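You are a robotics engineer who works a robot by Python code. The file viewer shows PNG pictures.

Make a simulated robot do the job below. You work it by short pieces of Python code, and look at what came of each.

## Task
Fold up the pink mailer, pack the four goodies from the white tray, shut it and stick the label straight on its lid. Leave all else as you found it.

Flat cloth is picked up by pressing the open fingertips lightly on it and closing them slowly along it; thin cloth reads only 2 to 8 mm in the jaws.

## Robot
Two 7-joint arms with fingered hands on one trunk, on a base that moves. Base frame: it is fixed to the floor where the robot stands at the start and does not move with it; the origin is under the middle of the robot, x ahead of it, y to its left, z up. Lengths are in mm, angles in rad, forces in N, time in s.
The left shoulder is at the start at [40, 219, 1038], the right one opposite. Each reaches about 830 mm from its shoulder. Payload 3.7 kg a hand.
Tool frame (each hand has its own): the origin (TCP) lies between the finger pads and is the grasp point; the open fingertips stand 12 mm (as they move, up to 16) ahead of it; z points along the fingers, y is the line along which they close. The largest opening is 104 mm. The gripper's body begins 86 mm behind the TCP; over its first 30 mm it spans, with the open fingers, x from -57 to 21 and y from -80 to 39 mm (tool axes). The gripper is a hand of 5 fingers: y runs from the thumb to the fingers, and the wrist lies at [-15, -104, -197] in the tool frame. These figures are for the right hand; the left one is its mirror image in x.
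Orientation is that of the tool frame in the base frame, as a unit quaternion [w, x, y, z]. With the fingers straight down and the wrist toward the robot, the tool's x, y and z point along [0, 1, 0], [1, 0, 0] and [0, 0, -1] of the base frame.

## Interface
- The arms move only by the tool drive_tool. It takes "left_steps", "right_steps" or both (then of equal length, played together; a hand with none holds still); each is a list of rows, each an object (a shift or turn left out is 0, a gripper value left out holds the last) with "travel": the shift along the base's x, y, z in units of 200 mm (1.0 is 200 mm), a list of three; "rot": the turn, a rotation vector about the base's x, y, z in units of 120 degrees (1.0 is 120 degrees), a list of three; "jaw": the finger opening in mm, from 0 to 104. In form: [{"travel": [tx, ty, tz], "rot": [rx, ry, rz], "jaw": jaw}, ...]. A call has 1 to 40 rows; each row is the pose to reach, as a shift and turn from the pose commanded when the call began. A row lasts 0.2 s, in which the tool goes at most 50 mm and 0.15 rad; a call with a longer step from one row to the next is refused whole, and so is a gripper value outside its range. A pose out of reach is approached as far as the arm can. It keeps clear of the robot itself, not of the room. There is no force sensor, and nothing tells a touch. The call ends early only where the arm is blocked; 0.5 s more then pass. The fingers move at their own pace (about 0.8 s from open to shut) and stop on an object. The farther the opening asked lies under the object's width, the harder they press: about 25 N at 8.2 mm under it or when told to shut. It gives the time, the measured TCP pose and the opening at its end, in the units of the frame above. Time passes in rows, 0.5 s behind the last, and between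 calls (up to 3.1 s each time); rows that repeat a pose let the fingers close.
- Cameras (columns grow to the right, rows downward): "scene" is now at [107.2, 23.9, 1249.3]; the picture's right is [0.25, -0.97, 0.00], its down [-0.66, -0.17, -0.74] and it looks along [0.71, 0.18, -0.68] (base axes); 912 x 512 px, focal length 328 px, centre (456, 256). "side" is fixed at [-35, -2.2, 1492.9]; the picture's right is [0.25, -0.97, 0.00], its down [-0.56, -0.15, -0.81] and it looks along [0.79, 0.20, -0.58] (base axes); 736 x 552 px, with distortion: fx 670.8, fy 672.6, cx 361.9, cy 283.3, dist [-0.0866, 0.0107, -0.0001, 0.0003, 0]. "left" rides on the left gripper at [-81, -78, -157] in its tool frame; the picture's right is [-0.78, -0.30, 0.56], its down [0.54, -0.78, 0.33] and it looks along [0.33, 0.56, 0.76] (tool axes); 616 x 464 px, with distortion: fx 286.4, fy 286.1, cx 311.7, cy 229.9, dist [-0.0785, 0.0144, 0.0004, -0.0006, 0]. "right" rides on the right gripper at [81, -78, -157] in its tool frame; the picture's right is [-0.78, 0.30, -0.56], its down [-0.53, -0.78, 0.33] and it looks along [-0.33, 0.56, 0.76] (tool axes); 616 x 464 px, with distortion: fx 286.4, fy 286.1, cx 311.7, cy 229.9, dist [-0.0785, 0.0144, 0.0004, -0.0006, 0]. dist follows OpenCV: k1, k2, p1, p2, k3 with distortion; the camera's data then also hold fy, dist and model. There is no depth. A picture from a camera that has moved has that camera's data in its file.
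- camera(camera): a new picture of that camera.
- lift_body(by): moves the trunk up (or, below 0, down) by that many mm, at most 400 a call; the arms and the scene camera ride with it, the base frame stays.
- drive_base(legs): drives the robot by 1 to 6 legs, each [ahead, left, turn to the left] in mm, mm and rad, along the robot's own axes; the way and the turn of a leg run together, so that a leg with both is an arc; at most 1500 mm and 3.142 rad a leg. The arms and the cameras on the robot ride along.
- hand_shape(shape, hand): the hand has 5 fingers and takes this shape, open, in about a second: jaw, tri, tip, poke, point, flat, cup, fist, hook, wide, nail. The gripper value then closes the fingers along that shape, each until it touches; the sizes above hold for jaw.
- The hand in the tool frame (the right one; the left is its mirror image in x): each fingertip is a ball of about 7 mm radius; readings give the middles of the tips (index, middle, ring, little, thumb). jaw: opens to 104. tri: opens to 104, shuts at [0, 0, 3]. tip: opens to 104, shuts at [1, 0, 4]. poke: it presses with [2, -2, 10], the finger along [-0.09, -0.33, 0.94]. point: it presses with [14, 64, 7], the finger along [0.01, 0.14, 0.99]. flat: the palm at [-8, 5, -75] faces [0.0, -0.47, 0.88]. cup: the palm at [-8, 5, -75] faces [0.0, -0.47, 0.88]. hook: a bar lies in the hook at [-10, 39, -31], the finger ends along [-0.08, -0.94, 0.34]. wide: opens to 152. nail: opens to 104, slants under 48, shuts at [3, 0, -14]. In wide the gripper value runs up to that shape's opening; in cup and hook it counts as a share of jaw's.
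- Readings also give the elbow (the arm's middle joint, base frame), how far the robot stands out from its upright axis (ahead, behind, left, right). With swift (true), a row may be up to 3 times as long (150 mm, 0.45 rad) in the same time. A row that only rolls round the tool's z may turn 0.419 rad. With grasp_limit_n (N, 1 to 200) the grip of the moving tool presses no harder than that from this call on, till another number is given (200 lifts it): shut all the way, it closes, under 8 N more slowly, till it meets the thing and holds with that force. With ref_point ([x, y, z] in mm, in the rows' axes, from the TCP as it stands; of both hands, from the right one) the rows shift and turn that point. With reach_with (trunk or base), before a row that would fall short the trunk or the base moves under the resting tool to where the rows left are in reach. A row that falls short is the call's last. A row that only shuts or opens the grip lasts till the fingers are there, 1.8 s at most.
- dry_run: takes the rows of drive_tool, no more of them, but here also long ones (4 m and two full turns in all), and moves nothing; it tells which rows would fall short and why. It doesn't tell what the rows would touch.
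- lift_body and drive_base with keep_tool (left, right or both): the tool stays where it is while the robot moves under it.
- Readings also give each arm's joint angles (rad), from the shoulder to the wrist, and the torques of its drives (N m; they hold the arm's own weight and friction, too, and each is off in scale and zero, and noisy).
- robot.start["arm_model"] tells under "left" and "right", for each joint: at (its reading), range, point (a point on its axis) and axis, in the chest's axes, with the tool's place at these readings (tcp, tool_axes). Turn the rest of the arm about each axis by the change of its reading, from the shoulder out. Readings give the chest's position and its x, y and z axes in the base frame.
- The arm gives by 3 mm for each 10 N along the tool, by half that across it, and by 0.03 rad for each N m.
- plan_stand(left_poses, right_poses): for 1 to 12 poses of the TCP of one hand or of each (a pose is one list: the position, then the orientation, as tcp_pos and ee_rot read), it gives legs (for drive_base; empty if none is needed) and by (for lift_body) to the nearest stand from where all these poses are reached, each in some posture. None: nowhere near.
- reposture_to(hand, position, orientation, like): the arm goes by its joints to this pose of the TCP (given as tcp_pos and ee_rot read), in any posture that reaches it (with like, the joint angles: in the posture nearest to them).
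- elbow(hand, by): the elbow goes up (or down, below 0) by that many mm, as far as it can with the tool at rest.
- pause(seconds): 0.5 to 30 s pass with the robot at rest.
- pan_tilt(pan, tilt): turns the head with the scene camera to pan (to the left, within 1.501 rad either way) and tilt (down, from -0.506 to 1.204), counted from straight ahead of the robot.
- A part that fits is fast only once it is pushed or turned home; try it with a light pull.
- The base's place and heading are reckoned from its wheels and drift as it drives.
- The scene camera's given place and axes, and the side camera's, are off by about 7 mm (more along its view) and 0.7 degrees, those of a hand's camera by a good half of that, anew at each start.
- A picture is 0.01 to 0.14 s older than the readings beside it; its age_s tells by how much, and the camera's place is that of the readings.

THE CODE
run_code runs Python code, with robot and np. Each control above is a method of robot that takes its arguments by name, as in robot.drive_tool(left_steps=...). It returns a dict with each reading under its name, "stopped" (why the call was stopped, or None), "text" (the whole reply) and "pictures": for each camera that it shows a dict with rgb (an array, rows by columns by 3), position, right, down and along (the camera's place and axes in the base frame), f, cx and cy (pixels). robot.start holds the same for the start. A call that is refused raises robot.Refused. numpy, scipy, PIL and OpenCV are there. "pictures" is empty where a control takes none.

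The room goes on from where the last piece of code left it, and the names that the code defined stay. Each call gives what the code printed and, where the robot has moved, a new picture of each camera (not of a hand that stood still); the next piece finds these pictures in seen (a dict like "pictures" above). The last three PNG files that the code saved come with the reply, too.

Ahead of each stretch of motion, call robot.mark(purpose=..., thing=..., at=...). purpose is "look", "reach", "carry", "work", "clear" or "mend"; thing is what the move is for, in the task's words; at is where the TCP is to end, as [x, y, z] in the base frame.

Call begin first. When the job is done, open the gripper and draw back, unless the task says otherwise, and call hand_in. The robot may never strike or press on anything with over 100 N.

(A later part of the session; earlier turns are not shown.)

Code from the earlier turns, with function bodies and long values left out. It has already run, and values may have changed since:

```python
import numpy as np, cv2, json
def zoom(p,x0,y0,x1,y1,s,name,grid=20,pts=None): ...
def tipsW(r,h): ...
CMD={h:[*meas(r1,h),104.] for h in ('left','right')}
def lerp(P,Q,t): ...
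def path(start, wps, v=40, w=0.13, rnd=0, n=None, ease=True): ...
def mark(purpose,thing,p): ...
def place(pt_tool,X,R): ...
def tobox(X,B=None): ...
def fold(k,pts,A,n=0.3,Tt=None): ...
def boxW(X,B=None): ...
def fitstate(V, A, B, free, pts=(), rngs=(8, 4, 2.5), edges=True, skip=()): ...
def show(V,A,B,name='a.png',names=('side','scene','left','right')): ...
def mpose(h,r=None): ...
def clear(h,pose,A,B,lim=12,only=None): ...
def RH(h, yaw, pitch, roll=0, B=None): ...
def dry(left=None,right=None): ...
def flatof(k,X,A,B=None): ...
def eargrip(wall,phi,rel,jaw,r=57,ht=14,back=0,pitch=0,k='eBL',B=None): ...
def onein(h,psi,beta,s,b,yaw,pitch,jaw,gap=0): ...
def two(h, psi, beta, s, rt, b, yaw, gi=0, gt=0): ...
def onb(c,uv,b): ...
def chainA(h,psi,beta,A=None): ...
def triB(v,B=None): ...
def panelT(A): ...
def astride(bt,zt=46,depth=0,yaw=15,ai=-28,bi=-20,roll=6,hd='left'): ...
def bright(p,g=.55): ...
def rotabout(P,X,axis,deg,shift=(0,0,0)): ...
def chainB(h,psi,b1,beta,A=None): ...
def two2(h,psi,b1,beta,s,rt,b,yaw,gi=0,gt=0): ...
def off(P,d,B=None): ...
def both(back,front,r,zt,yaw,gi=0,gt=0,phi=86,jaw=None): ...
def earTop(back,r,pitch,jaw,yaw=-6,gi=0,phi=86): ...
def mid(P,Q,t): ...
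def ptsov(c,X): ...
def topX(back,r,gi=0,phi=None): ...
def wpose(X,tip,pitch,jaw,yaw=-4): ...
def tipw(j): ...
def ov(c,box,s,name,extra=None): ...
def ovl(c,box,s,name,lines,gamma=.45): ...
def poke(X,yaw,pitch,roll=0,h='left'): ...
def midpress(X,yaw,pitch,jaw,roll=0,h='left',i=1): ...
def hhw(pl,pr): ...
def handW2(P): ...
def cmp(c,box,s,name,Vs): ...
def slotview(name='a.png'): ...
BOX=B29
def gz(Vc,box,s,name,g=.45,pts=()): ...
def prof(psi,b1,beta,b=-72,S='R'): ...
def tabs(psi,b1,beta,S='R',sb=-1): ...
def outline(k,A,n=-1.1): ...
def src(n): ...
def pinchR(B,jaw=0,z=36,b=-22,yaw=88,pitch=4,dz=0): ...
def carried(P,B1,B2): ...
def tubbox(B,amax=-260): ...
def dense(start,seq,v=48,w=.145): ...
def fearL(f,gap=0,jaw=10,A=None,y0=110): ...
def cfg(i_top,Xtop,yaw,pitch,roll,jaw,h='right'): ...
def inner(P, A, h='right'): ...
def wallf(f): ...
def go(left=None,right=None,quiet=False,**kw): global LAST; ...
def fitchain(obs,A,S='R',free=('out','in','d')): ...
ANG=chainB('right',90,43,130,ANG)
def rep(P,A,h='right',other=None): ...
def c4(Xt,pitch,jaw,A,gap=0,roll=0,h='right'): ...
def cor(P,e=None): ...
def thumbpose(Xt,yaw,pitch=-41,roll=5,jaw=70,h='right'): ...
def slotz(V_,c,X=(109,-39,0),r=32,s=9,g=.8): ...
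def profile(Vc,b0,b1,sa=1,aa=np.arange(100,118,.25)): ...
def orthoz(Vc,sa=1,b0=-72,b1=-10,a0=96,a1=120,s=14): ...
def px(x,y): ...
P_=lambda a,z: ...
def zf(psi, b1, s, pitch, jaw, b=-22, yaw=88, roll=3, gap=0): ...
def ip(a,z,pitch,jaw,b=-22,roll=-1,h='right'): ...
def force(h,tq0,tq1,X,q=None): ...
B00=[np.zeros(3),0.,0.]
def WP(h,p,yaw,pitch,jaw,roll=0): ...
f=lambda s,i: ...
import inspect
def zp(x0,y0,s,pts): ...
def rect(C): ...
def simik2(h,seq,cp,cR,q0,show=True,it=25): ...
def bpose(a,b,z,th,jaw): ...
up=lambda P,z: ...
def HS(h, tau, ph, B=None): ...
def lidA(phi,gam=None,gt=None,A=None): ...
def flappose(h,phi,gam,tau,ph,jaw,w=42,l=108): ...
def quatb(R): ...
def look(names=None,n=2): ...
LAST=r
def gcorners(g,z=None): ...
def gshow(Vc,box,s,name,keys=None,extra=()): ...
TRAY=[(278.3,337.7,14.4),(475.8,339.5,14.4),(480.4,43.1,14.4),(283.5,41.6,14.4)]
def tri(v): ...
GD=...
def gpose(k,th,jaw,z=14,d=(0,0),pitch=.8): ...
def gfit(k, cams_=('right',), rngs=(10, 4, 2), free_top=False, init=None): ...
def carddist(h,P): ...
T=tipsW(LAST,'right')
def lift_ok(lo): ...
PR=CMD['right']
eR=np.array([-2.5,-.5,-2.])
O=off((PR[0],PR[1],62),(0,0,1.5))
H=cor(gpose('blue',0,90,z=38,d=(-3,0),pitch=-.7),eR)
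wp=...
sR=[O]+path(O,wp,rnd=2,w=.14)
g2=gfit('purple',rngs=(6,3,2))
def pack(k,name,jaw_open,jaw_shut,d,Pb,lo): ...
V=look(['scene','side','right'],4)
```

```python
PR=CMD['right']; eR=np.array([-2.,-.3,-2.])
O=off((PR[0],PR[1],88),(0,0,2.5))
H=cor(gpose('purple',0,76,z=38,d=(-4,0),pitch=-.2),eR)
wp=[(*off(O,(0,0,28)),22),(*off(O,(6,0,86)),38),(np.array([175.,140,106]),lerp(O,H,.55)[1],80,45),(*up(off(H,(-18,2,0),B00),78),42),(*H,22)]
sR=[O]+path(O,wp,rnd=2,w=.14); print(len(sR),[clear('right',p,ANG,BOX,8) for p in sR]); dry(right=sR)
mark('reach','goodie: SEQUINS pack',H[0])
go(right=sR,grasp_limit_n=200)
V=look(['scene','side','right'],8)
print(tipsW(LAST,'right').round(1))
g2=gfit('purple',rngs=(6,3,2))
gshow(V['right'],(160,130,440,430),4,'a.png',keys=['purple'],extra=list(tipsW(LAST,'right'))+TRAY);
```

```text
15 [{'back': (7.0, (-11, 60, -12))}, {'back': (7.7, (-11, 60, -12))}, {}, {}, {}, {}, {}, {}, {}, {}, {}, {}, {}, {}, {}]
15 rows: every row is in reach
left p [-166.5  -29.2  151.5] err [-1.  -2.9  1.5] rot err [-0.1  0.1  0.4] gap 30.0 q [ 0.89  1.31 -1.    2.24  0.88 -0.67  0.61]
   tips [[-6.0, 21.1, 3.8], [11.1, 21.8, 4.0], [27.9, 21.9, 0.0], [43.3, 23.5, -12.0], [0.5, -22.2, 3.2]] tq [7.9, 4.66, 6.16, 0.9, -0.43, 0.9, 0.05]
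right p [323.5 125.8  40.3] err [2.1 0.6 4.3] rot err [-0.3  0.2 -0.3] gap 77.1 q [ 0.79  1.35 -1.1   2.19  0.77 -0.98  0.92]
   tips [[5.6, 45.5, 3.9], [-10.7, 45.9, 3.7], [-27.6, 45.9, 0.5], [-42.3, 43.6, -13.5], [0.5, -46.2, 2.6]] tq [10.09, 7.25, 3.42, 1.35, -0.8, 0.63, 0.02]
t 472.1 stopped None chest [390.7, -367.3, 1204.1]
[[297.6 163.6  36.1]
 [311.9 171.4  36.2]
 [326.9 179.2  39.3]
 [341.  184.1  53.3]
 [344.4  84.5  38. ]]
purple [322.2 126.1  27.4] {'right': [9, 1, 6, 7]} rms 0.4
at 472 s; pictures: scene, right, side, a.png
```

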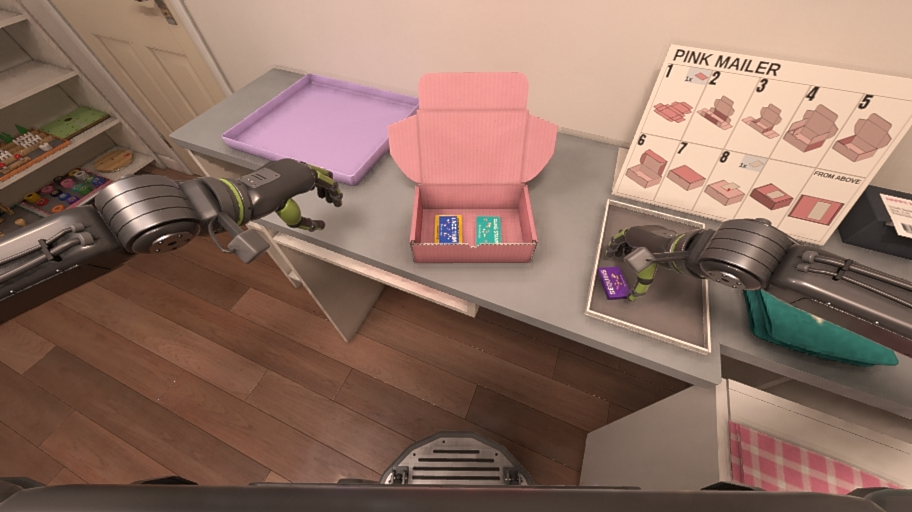

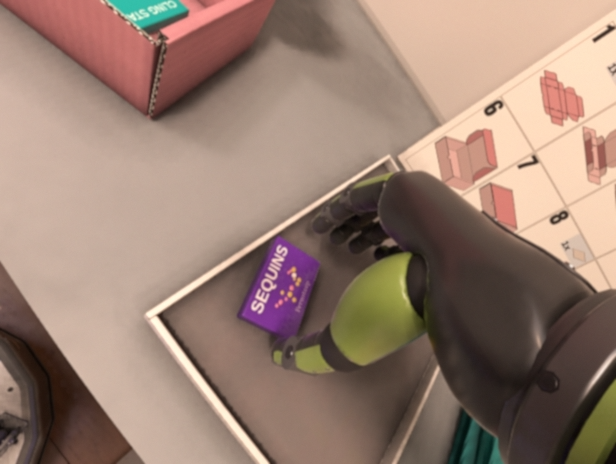

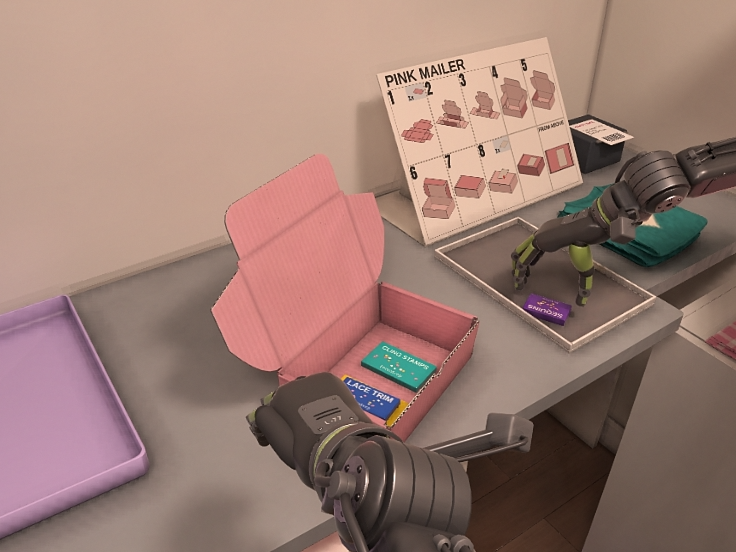

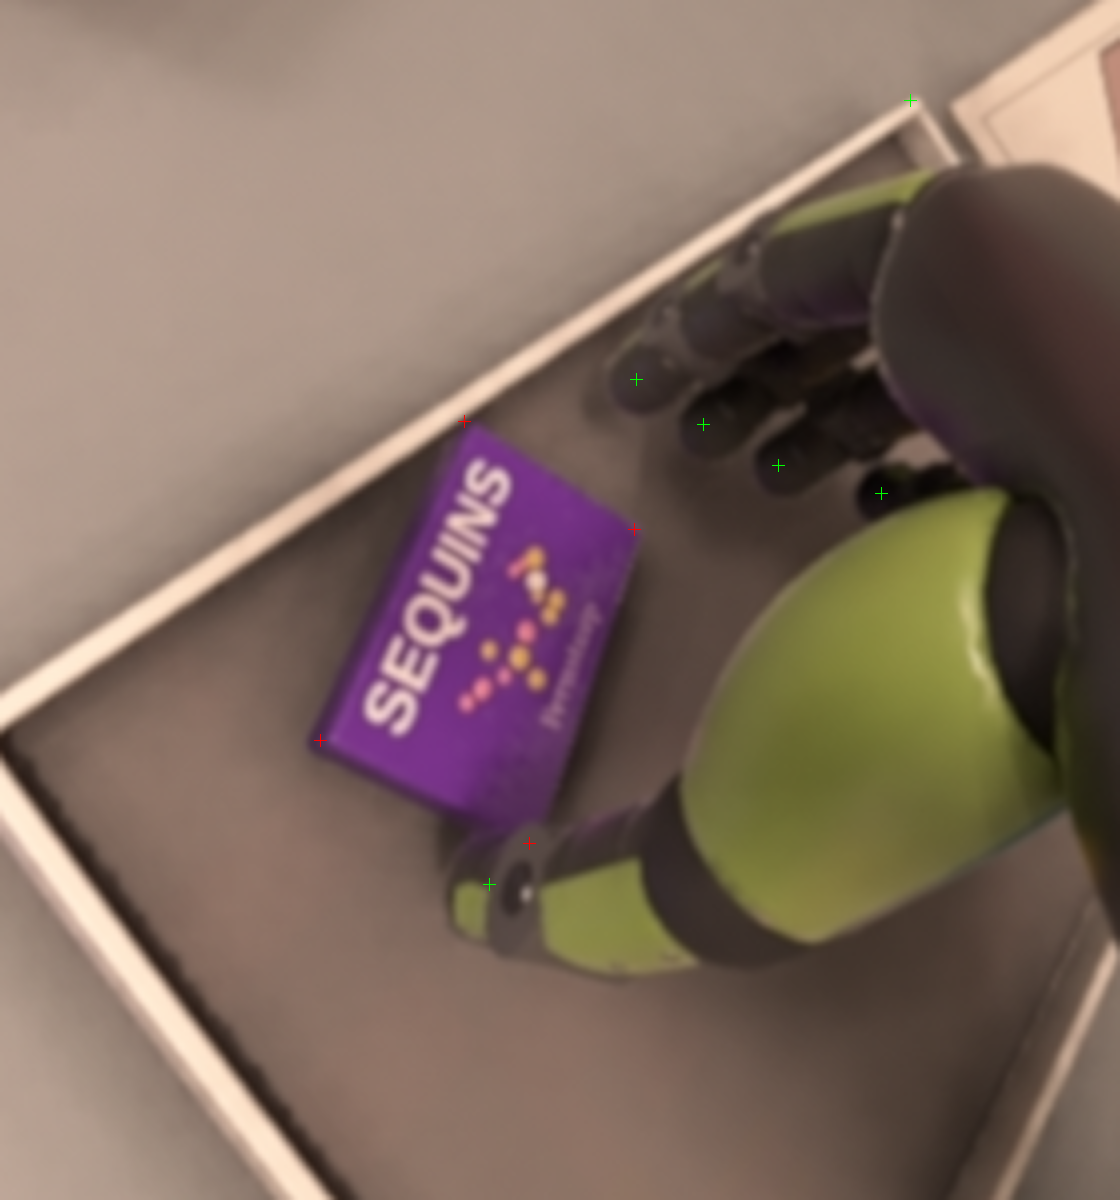

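```python
GD['purple']['c']=np.array([320.8,124.3]); GD['purple']['yaw']=27.5
ok=pack('purple','SEQUINS pack',76,54,(-4,0),cor(bpose(39,0,22,0,54),np.array([-1.5,-.5,-1.5])),57)
V=look(['scene','side','right'],4)
```

```text
60.6 [[301.5 158.8   9.9]
 [317.  166.3  10.9]
 [334.  169.4  12.9]
 [346.9 176.2  26.3]
 [341.5  94.7  10.5]] [324.5 127.6  14.4]
after lift gap 59.5 span 61.3
[([255.0, -117.0, 50.0], {}), ([232.0, -100.0, 78.0], {}), ([207.0, -67.0, 92.0], {}), ([181.0, -34.0, 100.0], {}), ([149.0, -11.0, 106.0], {}), ([111.0, 0.0, 109.0], {}), ([75.0, 0.0, 108.0], {}), ([49.0, 0.0, 100.0], {}), ([37.0, 0.0, 77.0], {}), ([37.0, 0.0, 62.0], {}), ([37.0, 0.0, 50.0], {}), ([37.0, 0.0, 38.0], {}), ([37.0, 0.0, 26.0], {}), ([37.0, 0.0, 20.0], {'base': (9.0, (6, 35, 4))})]
left p [-165.5  -29.5  149.3] err [ 0.1 -3.2 -0.7] rot err [0.  0.1 0.5] gap 30.0 q [ 0.89  1.31 -1.    2.25  0.87 -0.67  0.61]
   tips [[-6.0, 21.1, 3.8], [11.1, 21.8, 4.0], [27.9, 21.9, 0.0], [43.3, 23.5, -12.0], [0.5, -22.2, 3.2]] tq [8.12, 4.18, 6.1, 0.81, -0.45, 0.9, 0.02]
right p [ 62.9 148.6  22.1] err [ 1.6 -0.1  1.6] rot err [0.  0.2 0.2] gap 59.4 q [ 1.03  0.46 -1.25  1.7   0.52 -1.39  1.14]
   tips [[5.9, 38.3, 4.7], [-10.9, 38.7, 3.8], [-28.1, 32.2, 0.6], [-42.7, 33.2, -12.2], [0.1, -37.0, 3.8]] tq [17.27, 0.39, 3.51, 2.69, -1.01, 0.66, 0.01]
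t 479.1 stopped None chest [390.0, -365.8, 1205.5]
[[ 32.8  37.7  17.5]
 [ 49.6  38.2  18.3]
 [ 66.8  31.7  21.5]
 [ 81.5  32.8  34.3]
 [ 38.9 -37.6  18.2]]
at 479 s; pictures: scene, right, side
```

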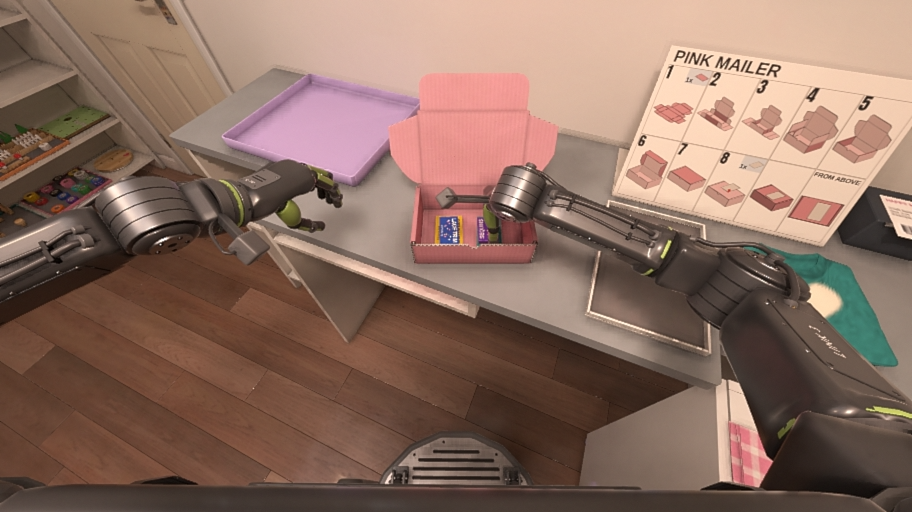

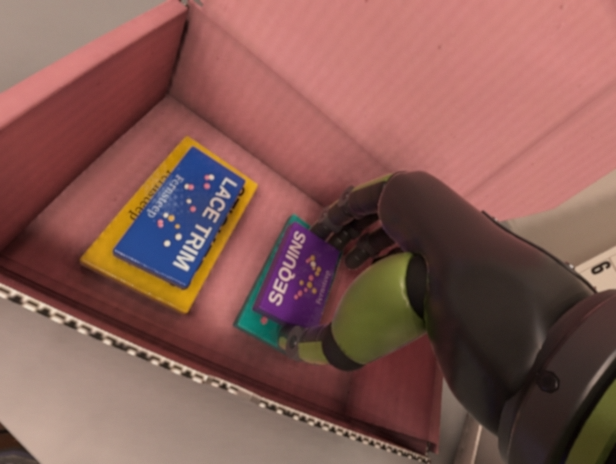

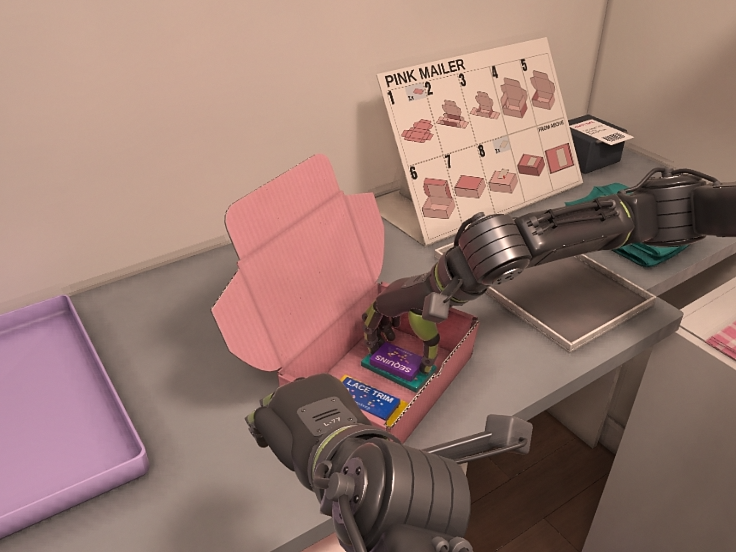

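```python
def tuckpose(phi,gt,pitch,jaw,w=47,a=20,h='right'):
    A=lidA(phi,None,gt); R=RH(h,0,pitch,0); X=boxW(fold('tuck',(a,284+w),A,n=-1.1))[0]
    return (place((0,0,3.5),X,R),R,jaw)
PR=CMD['right']; eR=np.array([-1.5,-.3,-1.5])
O=off((PR[0],PR[1],74),(0,0,2.5))
Tg=cor(tuckpose(111.5,0,14,40),eR); Th=off((Tg[0],Tg[1],46),(0,6,36))
wp=[(*off(O,(0,0,30)),22),(*off(O,(-5,10,120)),45),(boxW((22,85,285)).ravel(),RH('right',0,22,0),50,48),(*Th,35)]
sR=[O]+path(O,wp,rnd=2); print(len(sR),[(tobox(p[0]).round(0).tolist(),clear('right',p,ANG,BOX,14)) for p in sR]); print(clear('right',Tg,ANG,BOX,20))
ts=[(110,25,22),(108,50,32),(106,80,45),(105,110,60)]
TB=[cor(tuckpose(*s,0),eR) for s in ts]
for s,P in zip(ts,TB): print(tobox(P[0]).round(0),clear('right',P,lidA(s[0],0,s[1]),BOX,15))
dry(right=sR+path(Th,[Tg]+TB,v=20))
mark('reach','pink mailer: tuck flap',Th[0])
go(right=sR,grasp_limit_n=200)
V=look(['scene','side','left','right'],8)
A_,B_=fitstate(V,ANG,BOX,['lid','tuck','x','yaw'],skip=('eFR','eBR','eBL','spR','inR','outR','eFL','inL','outL','spL'),rngs=(8,4,2.5))
show(V,A_,B_,'a.png')
```

```text
11 [([37.0, 0.0, 23.0], {'base': (11.5, (6, 43, 4)), 'back': (9.3, (-11, 58, -39)), 'lid': (9.8, (-11, 58, -39))}), ([37.0, 0.0, 33.0], {'back': (10.6, (-11, 58, -33)), 'lid': (10.6, (-11, 58, -33))}), ([36.0, 2.0, 69.0], {}), ([34.0, 7.0, 112.0], {}), ([31.0, 20.0, 155.0], {}), ([28.0, 39.0, 197.0], {}), ([26.0, 59.0, 235.0], {}), ([23.0, 79.0, 262.0], {}), ([21.0, 106.0, 280.0], {}), ([19.0, 138.0, 283.0], {}), ([19.0, 155.0, 282.0], {})]
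{'tuck': (11.6, (-43, 29, -12))}
[ 19. 124. 250.] {'tuck': (-3.8, (-43, 9, -12))}
[ 19.  97. 245.] {'tuck': (-1.5, (-27, 7, 0))}
[ 19.  74. 227.] {'tuck': (-2.8, (-11, 7, 4))}
[ 19.  67. 202.] {'tuck': (-4.1, (6, 7, 4))}
21 rows: every row is in reach
left p [-165.2  -29.6  149.5] err [ 0.3 -3.3 -0.5] rot err [0.  0.1 0.3] gap 30.0 q [ 0.89  1.31 -1.    2.25  0.87 -0.67  0.61]
   tips [[-6.0, 21.1, 3.8], [11.1, 21.8, 4.0], [27.9, 21.9, 0.0], [43.3, 23.5, -12.0], [0.5, -22.2, 3.2]] tq [7.75, 4.97, 5.7, 0.89, -0.4, 0.86, 0.01]
right p [-18.1 284.8 284.4] err [-2.   0.6  2.6] rot err [ 0.  -0.3  0.3] gap 45.2 q [ 1.54  0.18 -1.09  1.1   0.67 -1.34  0.78]
   tips [[6.1, 29.3, 3.8], [-10.9, 28.8, 3.4], [-27.7, 31.5, 0.9], [-42.7, 33.0, -12.6], [0.3, -30.0, 3.0]] tq [21.71, 0.16, 2.53, 1.93, -1.07, 1.04, 0.1]
t 481.8 stopped None chest [390.2, -365.2, 1203.7]
fit {'lid': -19.2, 'tuck': -1.3, 'x': 27.0, 'yaw': 22.7} {'dustR': 96, 'tuck': 141, 'front': 4, 'dustL': 69} pts
at 482 s; pictures: scene, right, side, a.png
```

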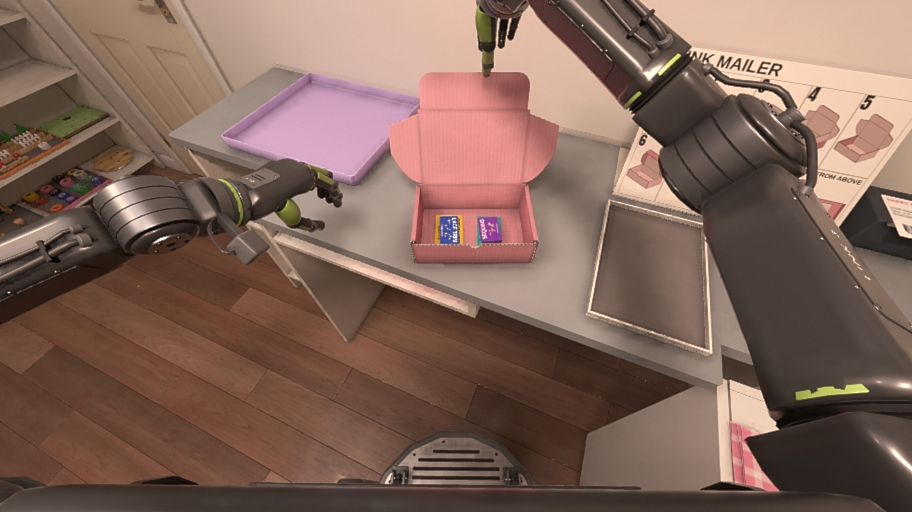

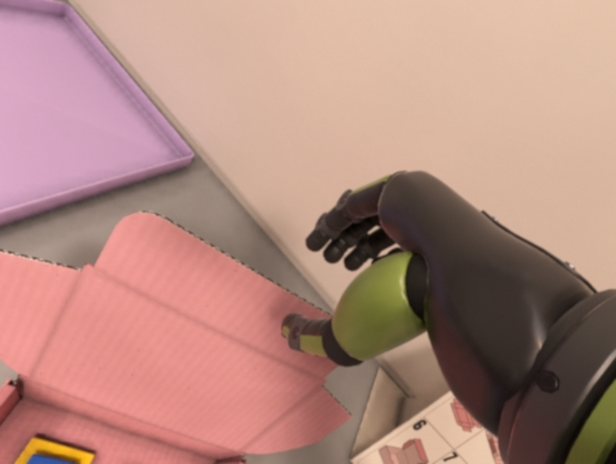

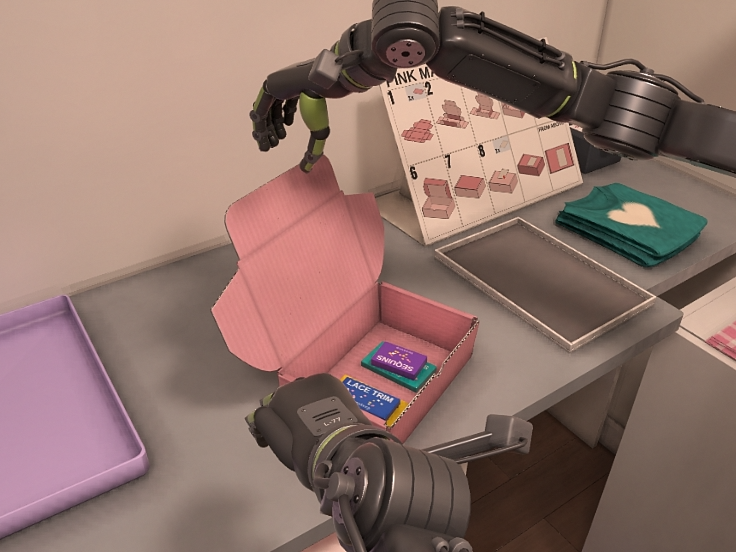

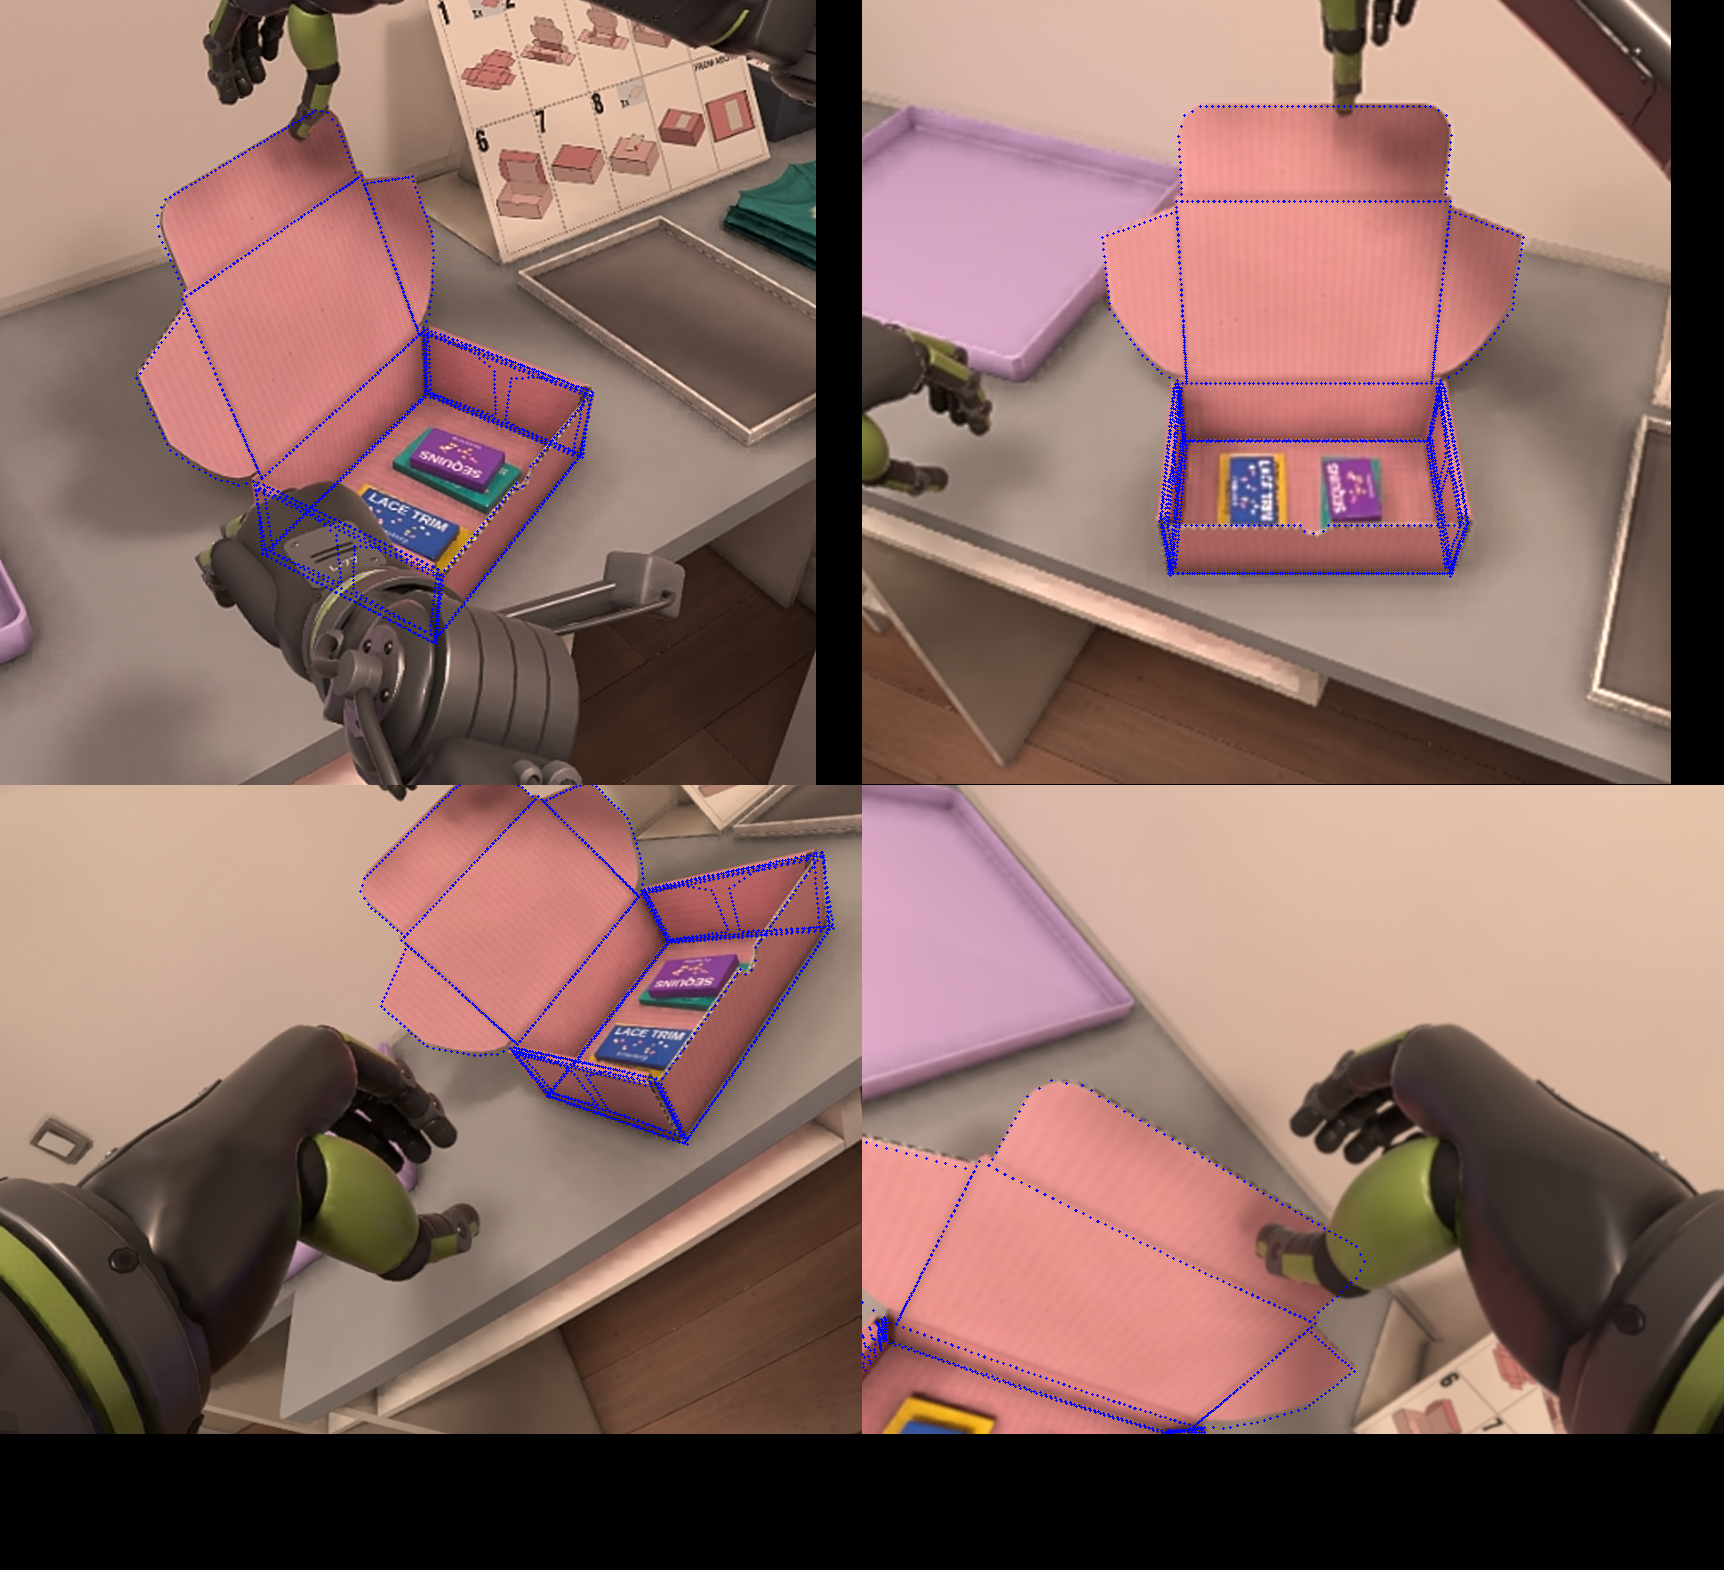

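```python
PR=CMD['right']; eR=np.array([1.,-.5,-2.])
Tg=cor(tuckpose(113,0,14,0),eR)
TB=[cor(tuckpose(*s,0),eR) for s in [(111,25,22),(109,50,32),(107,80,45),(106,110,60)]]
mark('reach','pink mailer: tuck flap',Tg[0])
go(right=[(*lerp(PR,Tg,.45)[:2],40),(*lerp(PR,Tg,.85)[:2],30),(Tg[0],Tg[1],16),Tg,Tg],grasp_limit_n=9,quiet=True); print(LAST['right_finger_gap'],LAST['right_fingertips'])
mark('work','pink mailer: fold the tuck flap',TB[-1][0])
go(right=path(Tg,TB[:2],v=16,w=.1))
V=look(['scene','side','left','right'],4)
A_,B_=fitstate(V,lidA(109,0,50),BOX,['lid','tuck','x','y','yaw'],skip=('eFR','eBR','eBL','spR','inR','outR','eFL','inL','outL','spL'),rngs=(12,8,4,2.5))
show(V,A_,B_,'a.png')
```

```text
10.2 [[6.6, 7.0, 3.0], [-11.5, 9.9, 3.2], [-28.0, 7.8, 1.7], [-42.8, 13.6, -12.4], [0.9, -10.4, 1.7]]
left p [-165.3  -29.9  149.4] err [ 0.2 -3.6 -0.6] rot err [0.  0.1 0.5] gap 30.0 q [ 0.89  1.31 -1.    2.25  0.87 -0.67  0.61]
   tips [[-6.0, 21.1, 3.8], [11.1, 21.8, 4.0], [27.9, 21.9, 0.0], [43.3, 23.5, -12.0], [0.5, -22.2, 3.2]] tq [8.07, 4.14, 5.92, 0.33, -0.36, 0.84, 0.01]
right p [  8.4 230.7 252.3] err [ 0.9 -3.1  8.3] rot err [0.4 0.1 0.5] gap 8.2 q [ 1.33  0.41 -1.18  1.71  0.27 -1.36  1.14]
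   tips [[6.9, 7.9, 3.0], [-10.9, 9.1, 2.3], [-27.1, 7.7, 0.7], [-42.8, 13.6, -12.4], [-0.2, -7.3, 0.9]] tq [13.63, -0.61, 1.49, 0.67, 0.79, 0.06, 0.07]
t 485.3 stopped None chest [389.7, -365.6, 1204.5]
fit {'lid': -3.5, 'tuck': 10.0, 'x': 26.0, 'y': 134.4, 'yaw': 22.2} {'dustR': 87, 'front': 8, 'dustL': 61, 'tuck': 78} pts
at 485 s; pictures: scene, right, side, a.png
```

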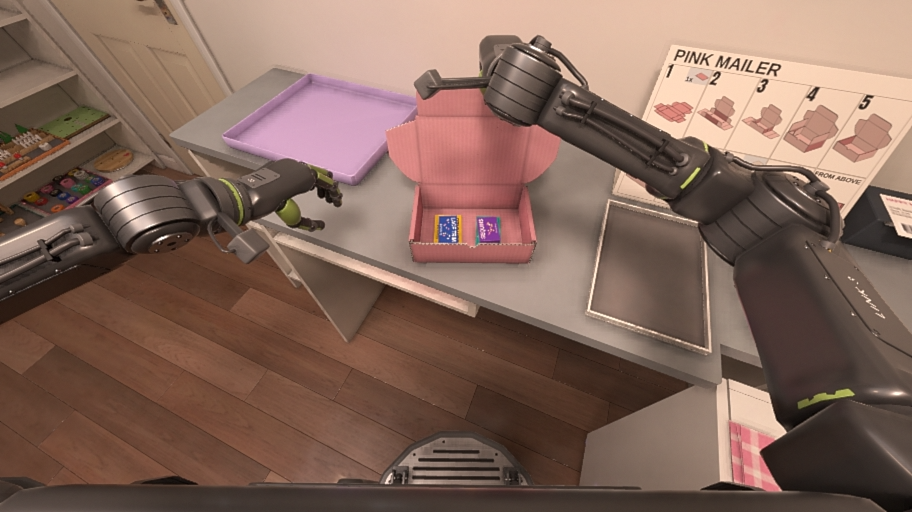

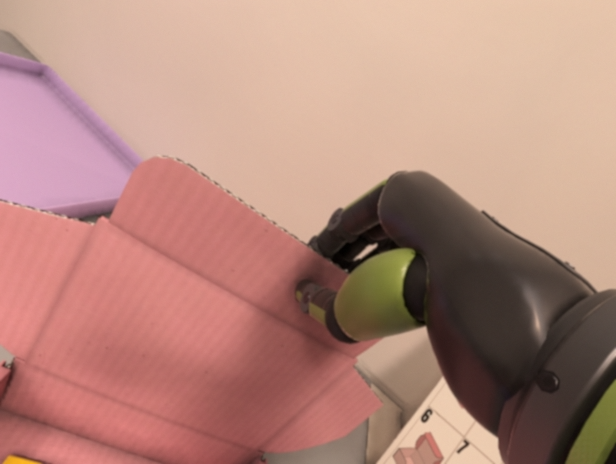

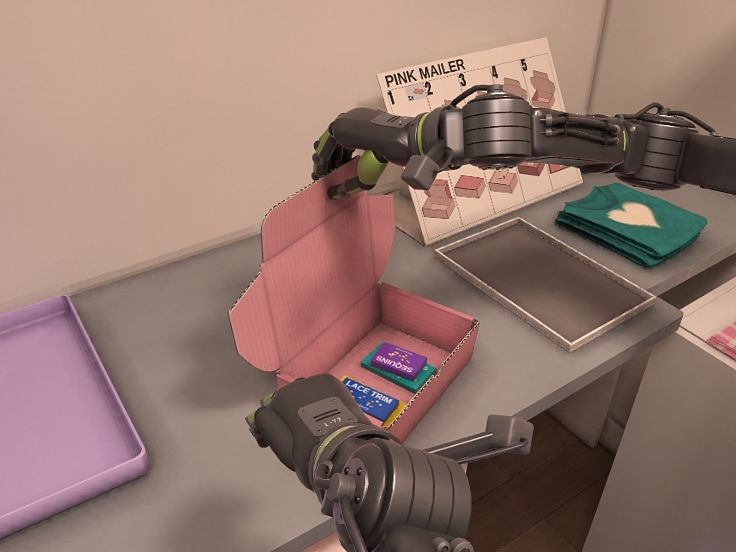

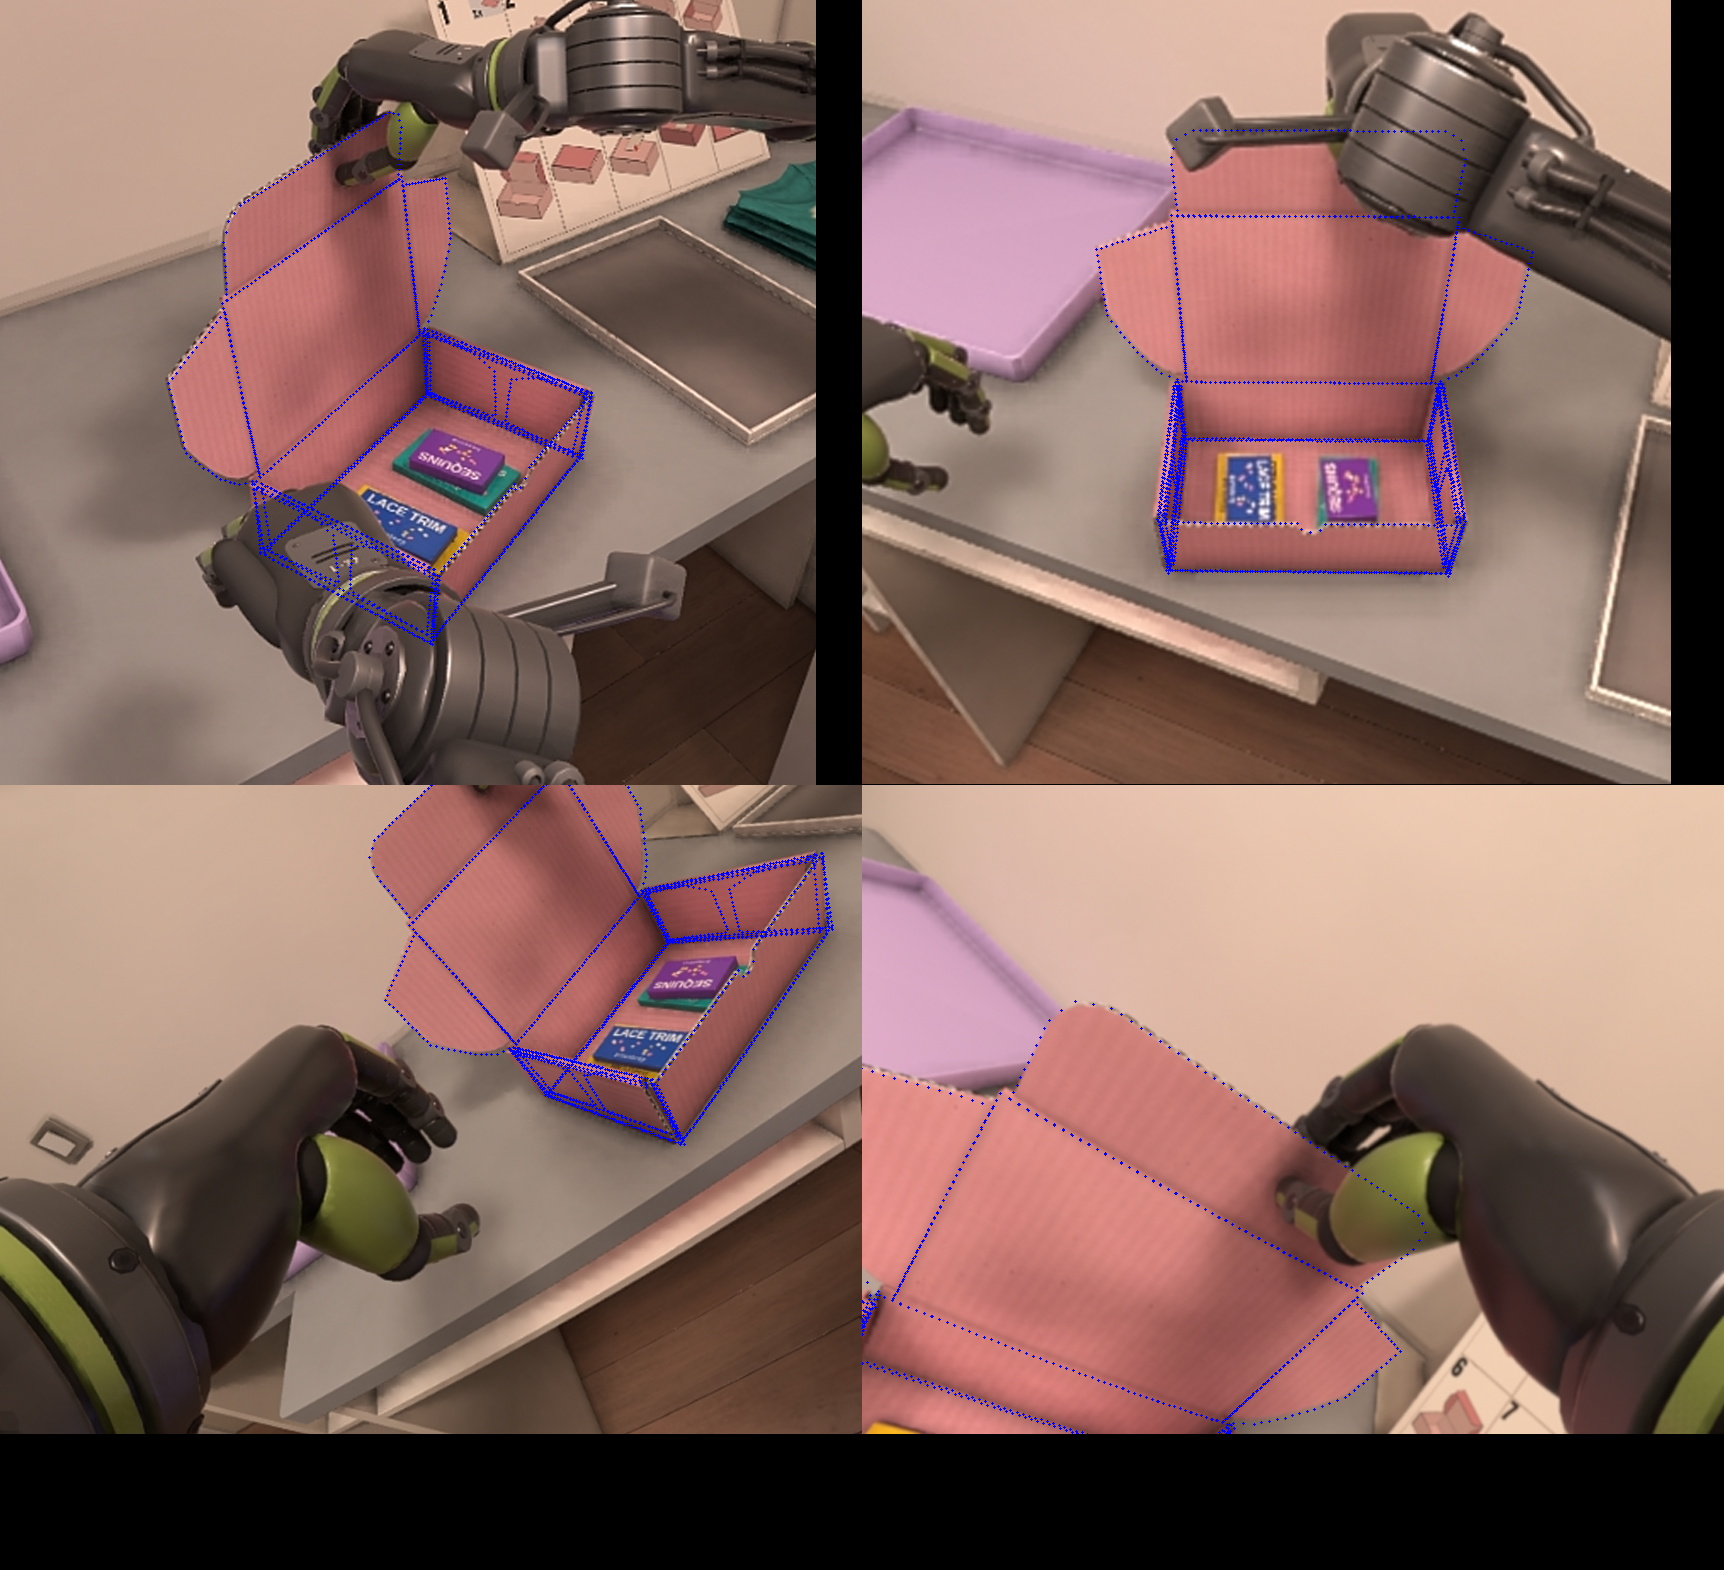

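```python
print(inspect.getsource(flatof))
ANG.update(lid=A_['lid'],tuck=A_['tuck']); BOX[:]=B_
T=tipsW(LAST,'right'); print(tobox(T).round(1)); print(flatof('tuck',T,ANG,BOX) )
zoom(V['side'],290,110,410,230,8,'a.png',10)
```

```text
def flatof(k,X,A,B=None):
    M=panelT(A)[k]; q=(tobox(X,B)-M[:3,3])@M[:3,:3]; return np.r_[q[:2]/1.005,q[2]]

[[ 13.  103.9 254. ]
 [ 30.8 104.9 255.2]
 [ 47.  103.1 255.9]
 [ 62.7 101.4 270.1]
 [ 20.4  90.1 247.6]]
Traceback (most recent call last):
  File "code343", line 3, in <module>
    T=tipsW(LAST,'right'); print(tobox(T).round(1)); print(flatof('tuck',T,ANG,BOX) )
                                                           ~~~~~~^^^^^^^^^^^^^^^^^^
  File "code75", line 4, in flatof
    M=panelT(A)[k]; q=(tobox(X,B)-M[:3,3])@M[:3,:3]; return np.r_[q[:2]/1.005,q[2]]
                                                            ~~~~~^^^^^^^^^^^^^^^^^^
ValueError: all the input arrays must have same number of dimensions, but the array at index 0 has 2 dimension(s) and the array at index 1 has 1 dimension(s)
at 485 s; pictures: none, as the robot has not moved
```

```python
for t in T: print((flatof('tuck',t,ANG,BOX)-[0,284,0]).round(1))
zoom(V['side'],290,110,410,230,8,'a.png',10)
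M=mpose('right'); 
for s in [(98,10,32),(100,22,48),(102,38,62),(104,58,72),(105,82,78),(105,110,80)]:
    P=tuckpose(*s,0,w=43); print(s,tobox(P[0]).round(0),clear('right',P,lidA(s[0],0,s[1]),BOX,15))
print(tobox(M[0]),tobox(CMD['right'][0]))
```

```text
[12.9 44.5 -8.5]
[30.6 45.7 -9.6]
[46.8 46.4 -7.9]
[62.4 60.7 -6.8]
[20.3 38.8  5.5]
(98, 10, 32) [ 20.  96. 255.] {'tuck': (-8.0, (-43, 9, -12))}
(100, 22, 48) [ 20.  93. 253.] {'tuck': (-6.8, (-43, 9, -12))}
(102, 38, 62) [ 20.  87. 248.] {'tuck': (-6.8, (-43, 9, -12))}
(104, 58, 72) [ 20.  81. 238.] {'tuck': (-7.3, (-43, 9, -12))}
(105, 82, 78) [ 20.  73. 223.] {'tuck': (-2.1, (-43, 9, -12))}
(105, 110, 80) [ 20.  70. 203.] {'tuck': (-2.3, (0, -7, 3))}
[ 20.04267062  95.72832644 252.3       ] [ 20.40618835  98.88070085 243.99250558]
at 485 s; pictures: a.png
```

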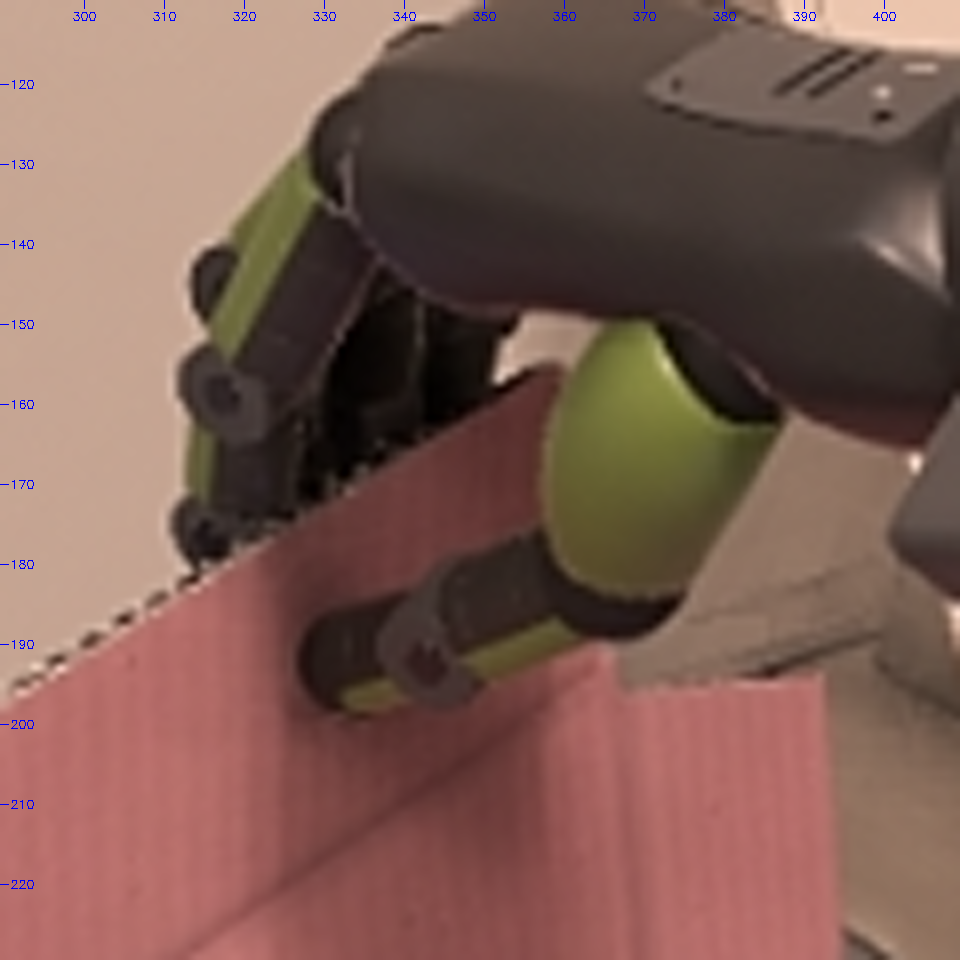

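```python
PR=CMD['right']; eR=np.array([0.,0,-4.])
TB=[cor(tuckpose(*s,0,w=43),eR) for s in [(100,22,48),(102,40,62),(104,60,72),(105,82,78),(105,110,80)]]
s1=path(PR,TB[:3],v=12,w=.11); dry(right=s1+path(TB[2],TB[3:],v=14,w=.11))
mark('work','pink mailer: fold the tuck flap',TB[-1][0])
go(right=s1,grasp_limit_n=12)
V=look(['scene','side','left','right'],4)
A_,B_=fitstate(V,lidA(102,0,55),BOX,['lid','tuck','x','y','yaw'],skip=('eFR','eBR','eBL','spR','inR','outR','eFL','inL','outL','spL'),rngs=(12,8,4,2.5))
for t in tipsW(LAST,'right'): print((flatof('tuck',t,A_,B_)-[0,284,0]).round(1))
show(V,A_,B_,'a.png')
```

```text
12 rows: every row is in reach
left p [-165.5  -29.7  149.4] err [-0.  -3.4 -0.6] rot err [0.  0.1 0.5] gap 30.0 q [ 0.89  1.31 -1.    2.25  0.87 -0.67  0.61]
   tips [[-6.0, 21.1, 3.8], [11.1, 21.8, 4.0], [27.9, 21.9, 0.0], [43.3, 23.5, -12.0], [0.5, -22.2, 3.2]] tq [8.19, 4.48, 6.02, 0.61, -0.37, 0.88, 0.02]
right p [ 15.7 215.  239.3] err [ 1.2 -0.9  6. ] rot err [ 0.  -0.2  0.7] gap 9.0 q [ 1.05  0.46 -1.4   1.78 -0.8  -1.27  1.64]
   tips [[6.9, 7.9, 3.0], [-11.2, 9.0, 2.4], [-27.8, 8.6, 1.3], [-42.8, 13.6, -12.4], [1.4, -5.6, 0.8]] tq [13.31, 0.36, 2.1, 1.19, -0.1, 0.08, 0.16]
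t 487.3 stopped None chest [389.9, -365.8, 1205.9]
fit {'lid': -6.7, 'tuck': 54.5, 'x': 22.7, 'y': 136.6, 'yaw': 20.5} {'front': 17, 'dustR': 67, 'dustL': 67, 'tuck': 74} pts 
[13.6 44.5 -9.2]
[ 31.6  45.1 -10.5]
[ 48.2  45.4 -10.1]
[63.5 59.4 -8.6]
[19.4 40.   3.5]
at 487 s; pictures: scene, right, side, a.png
```

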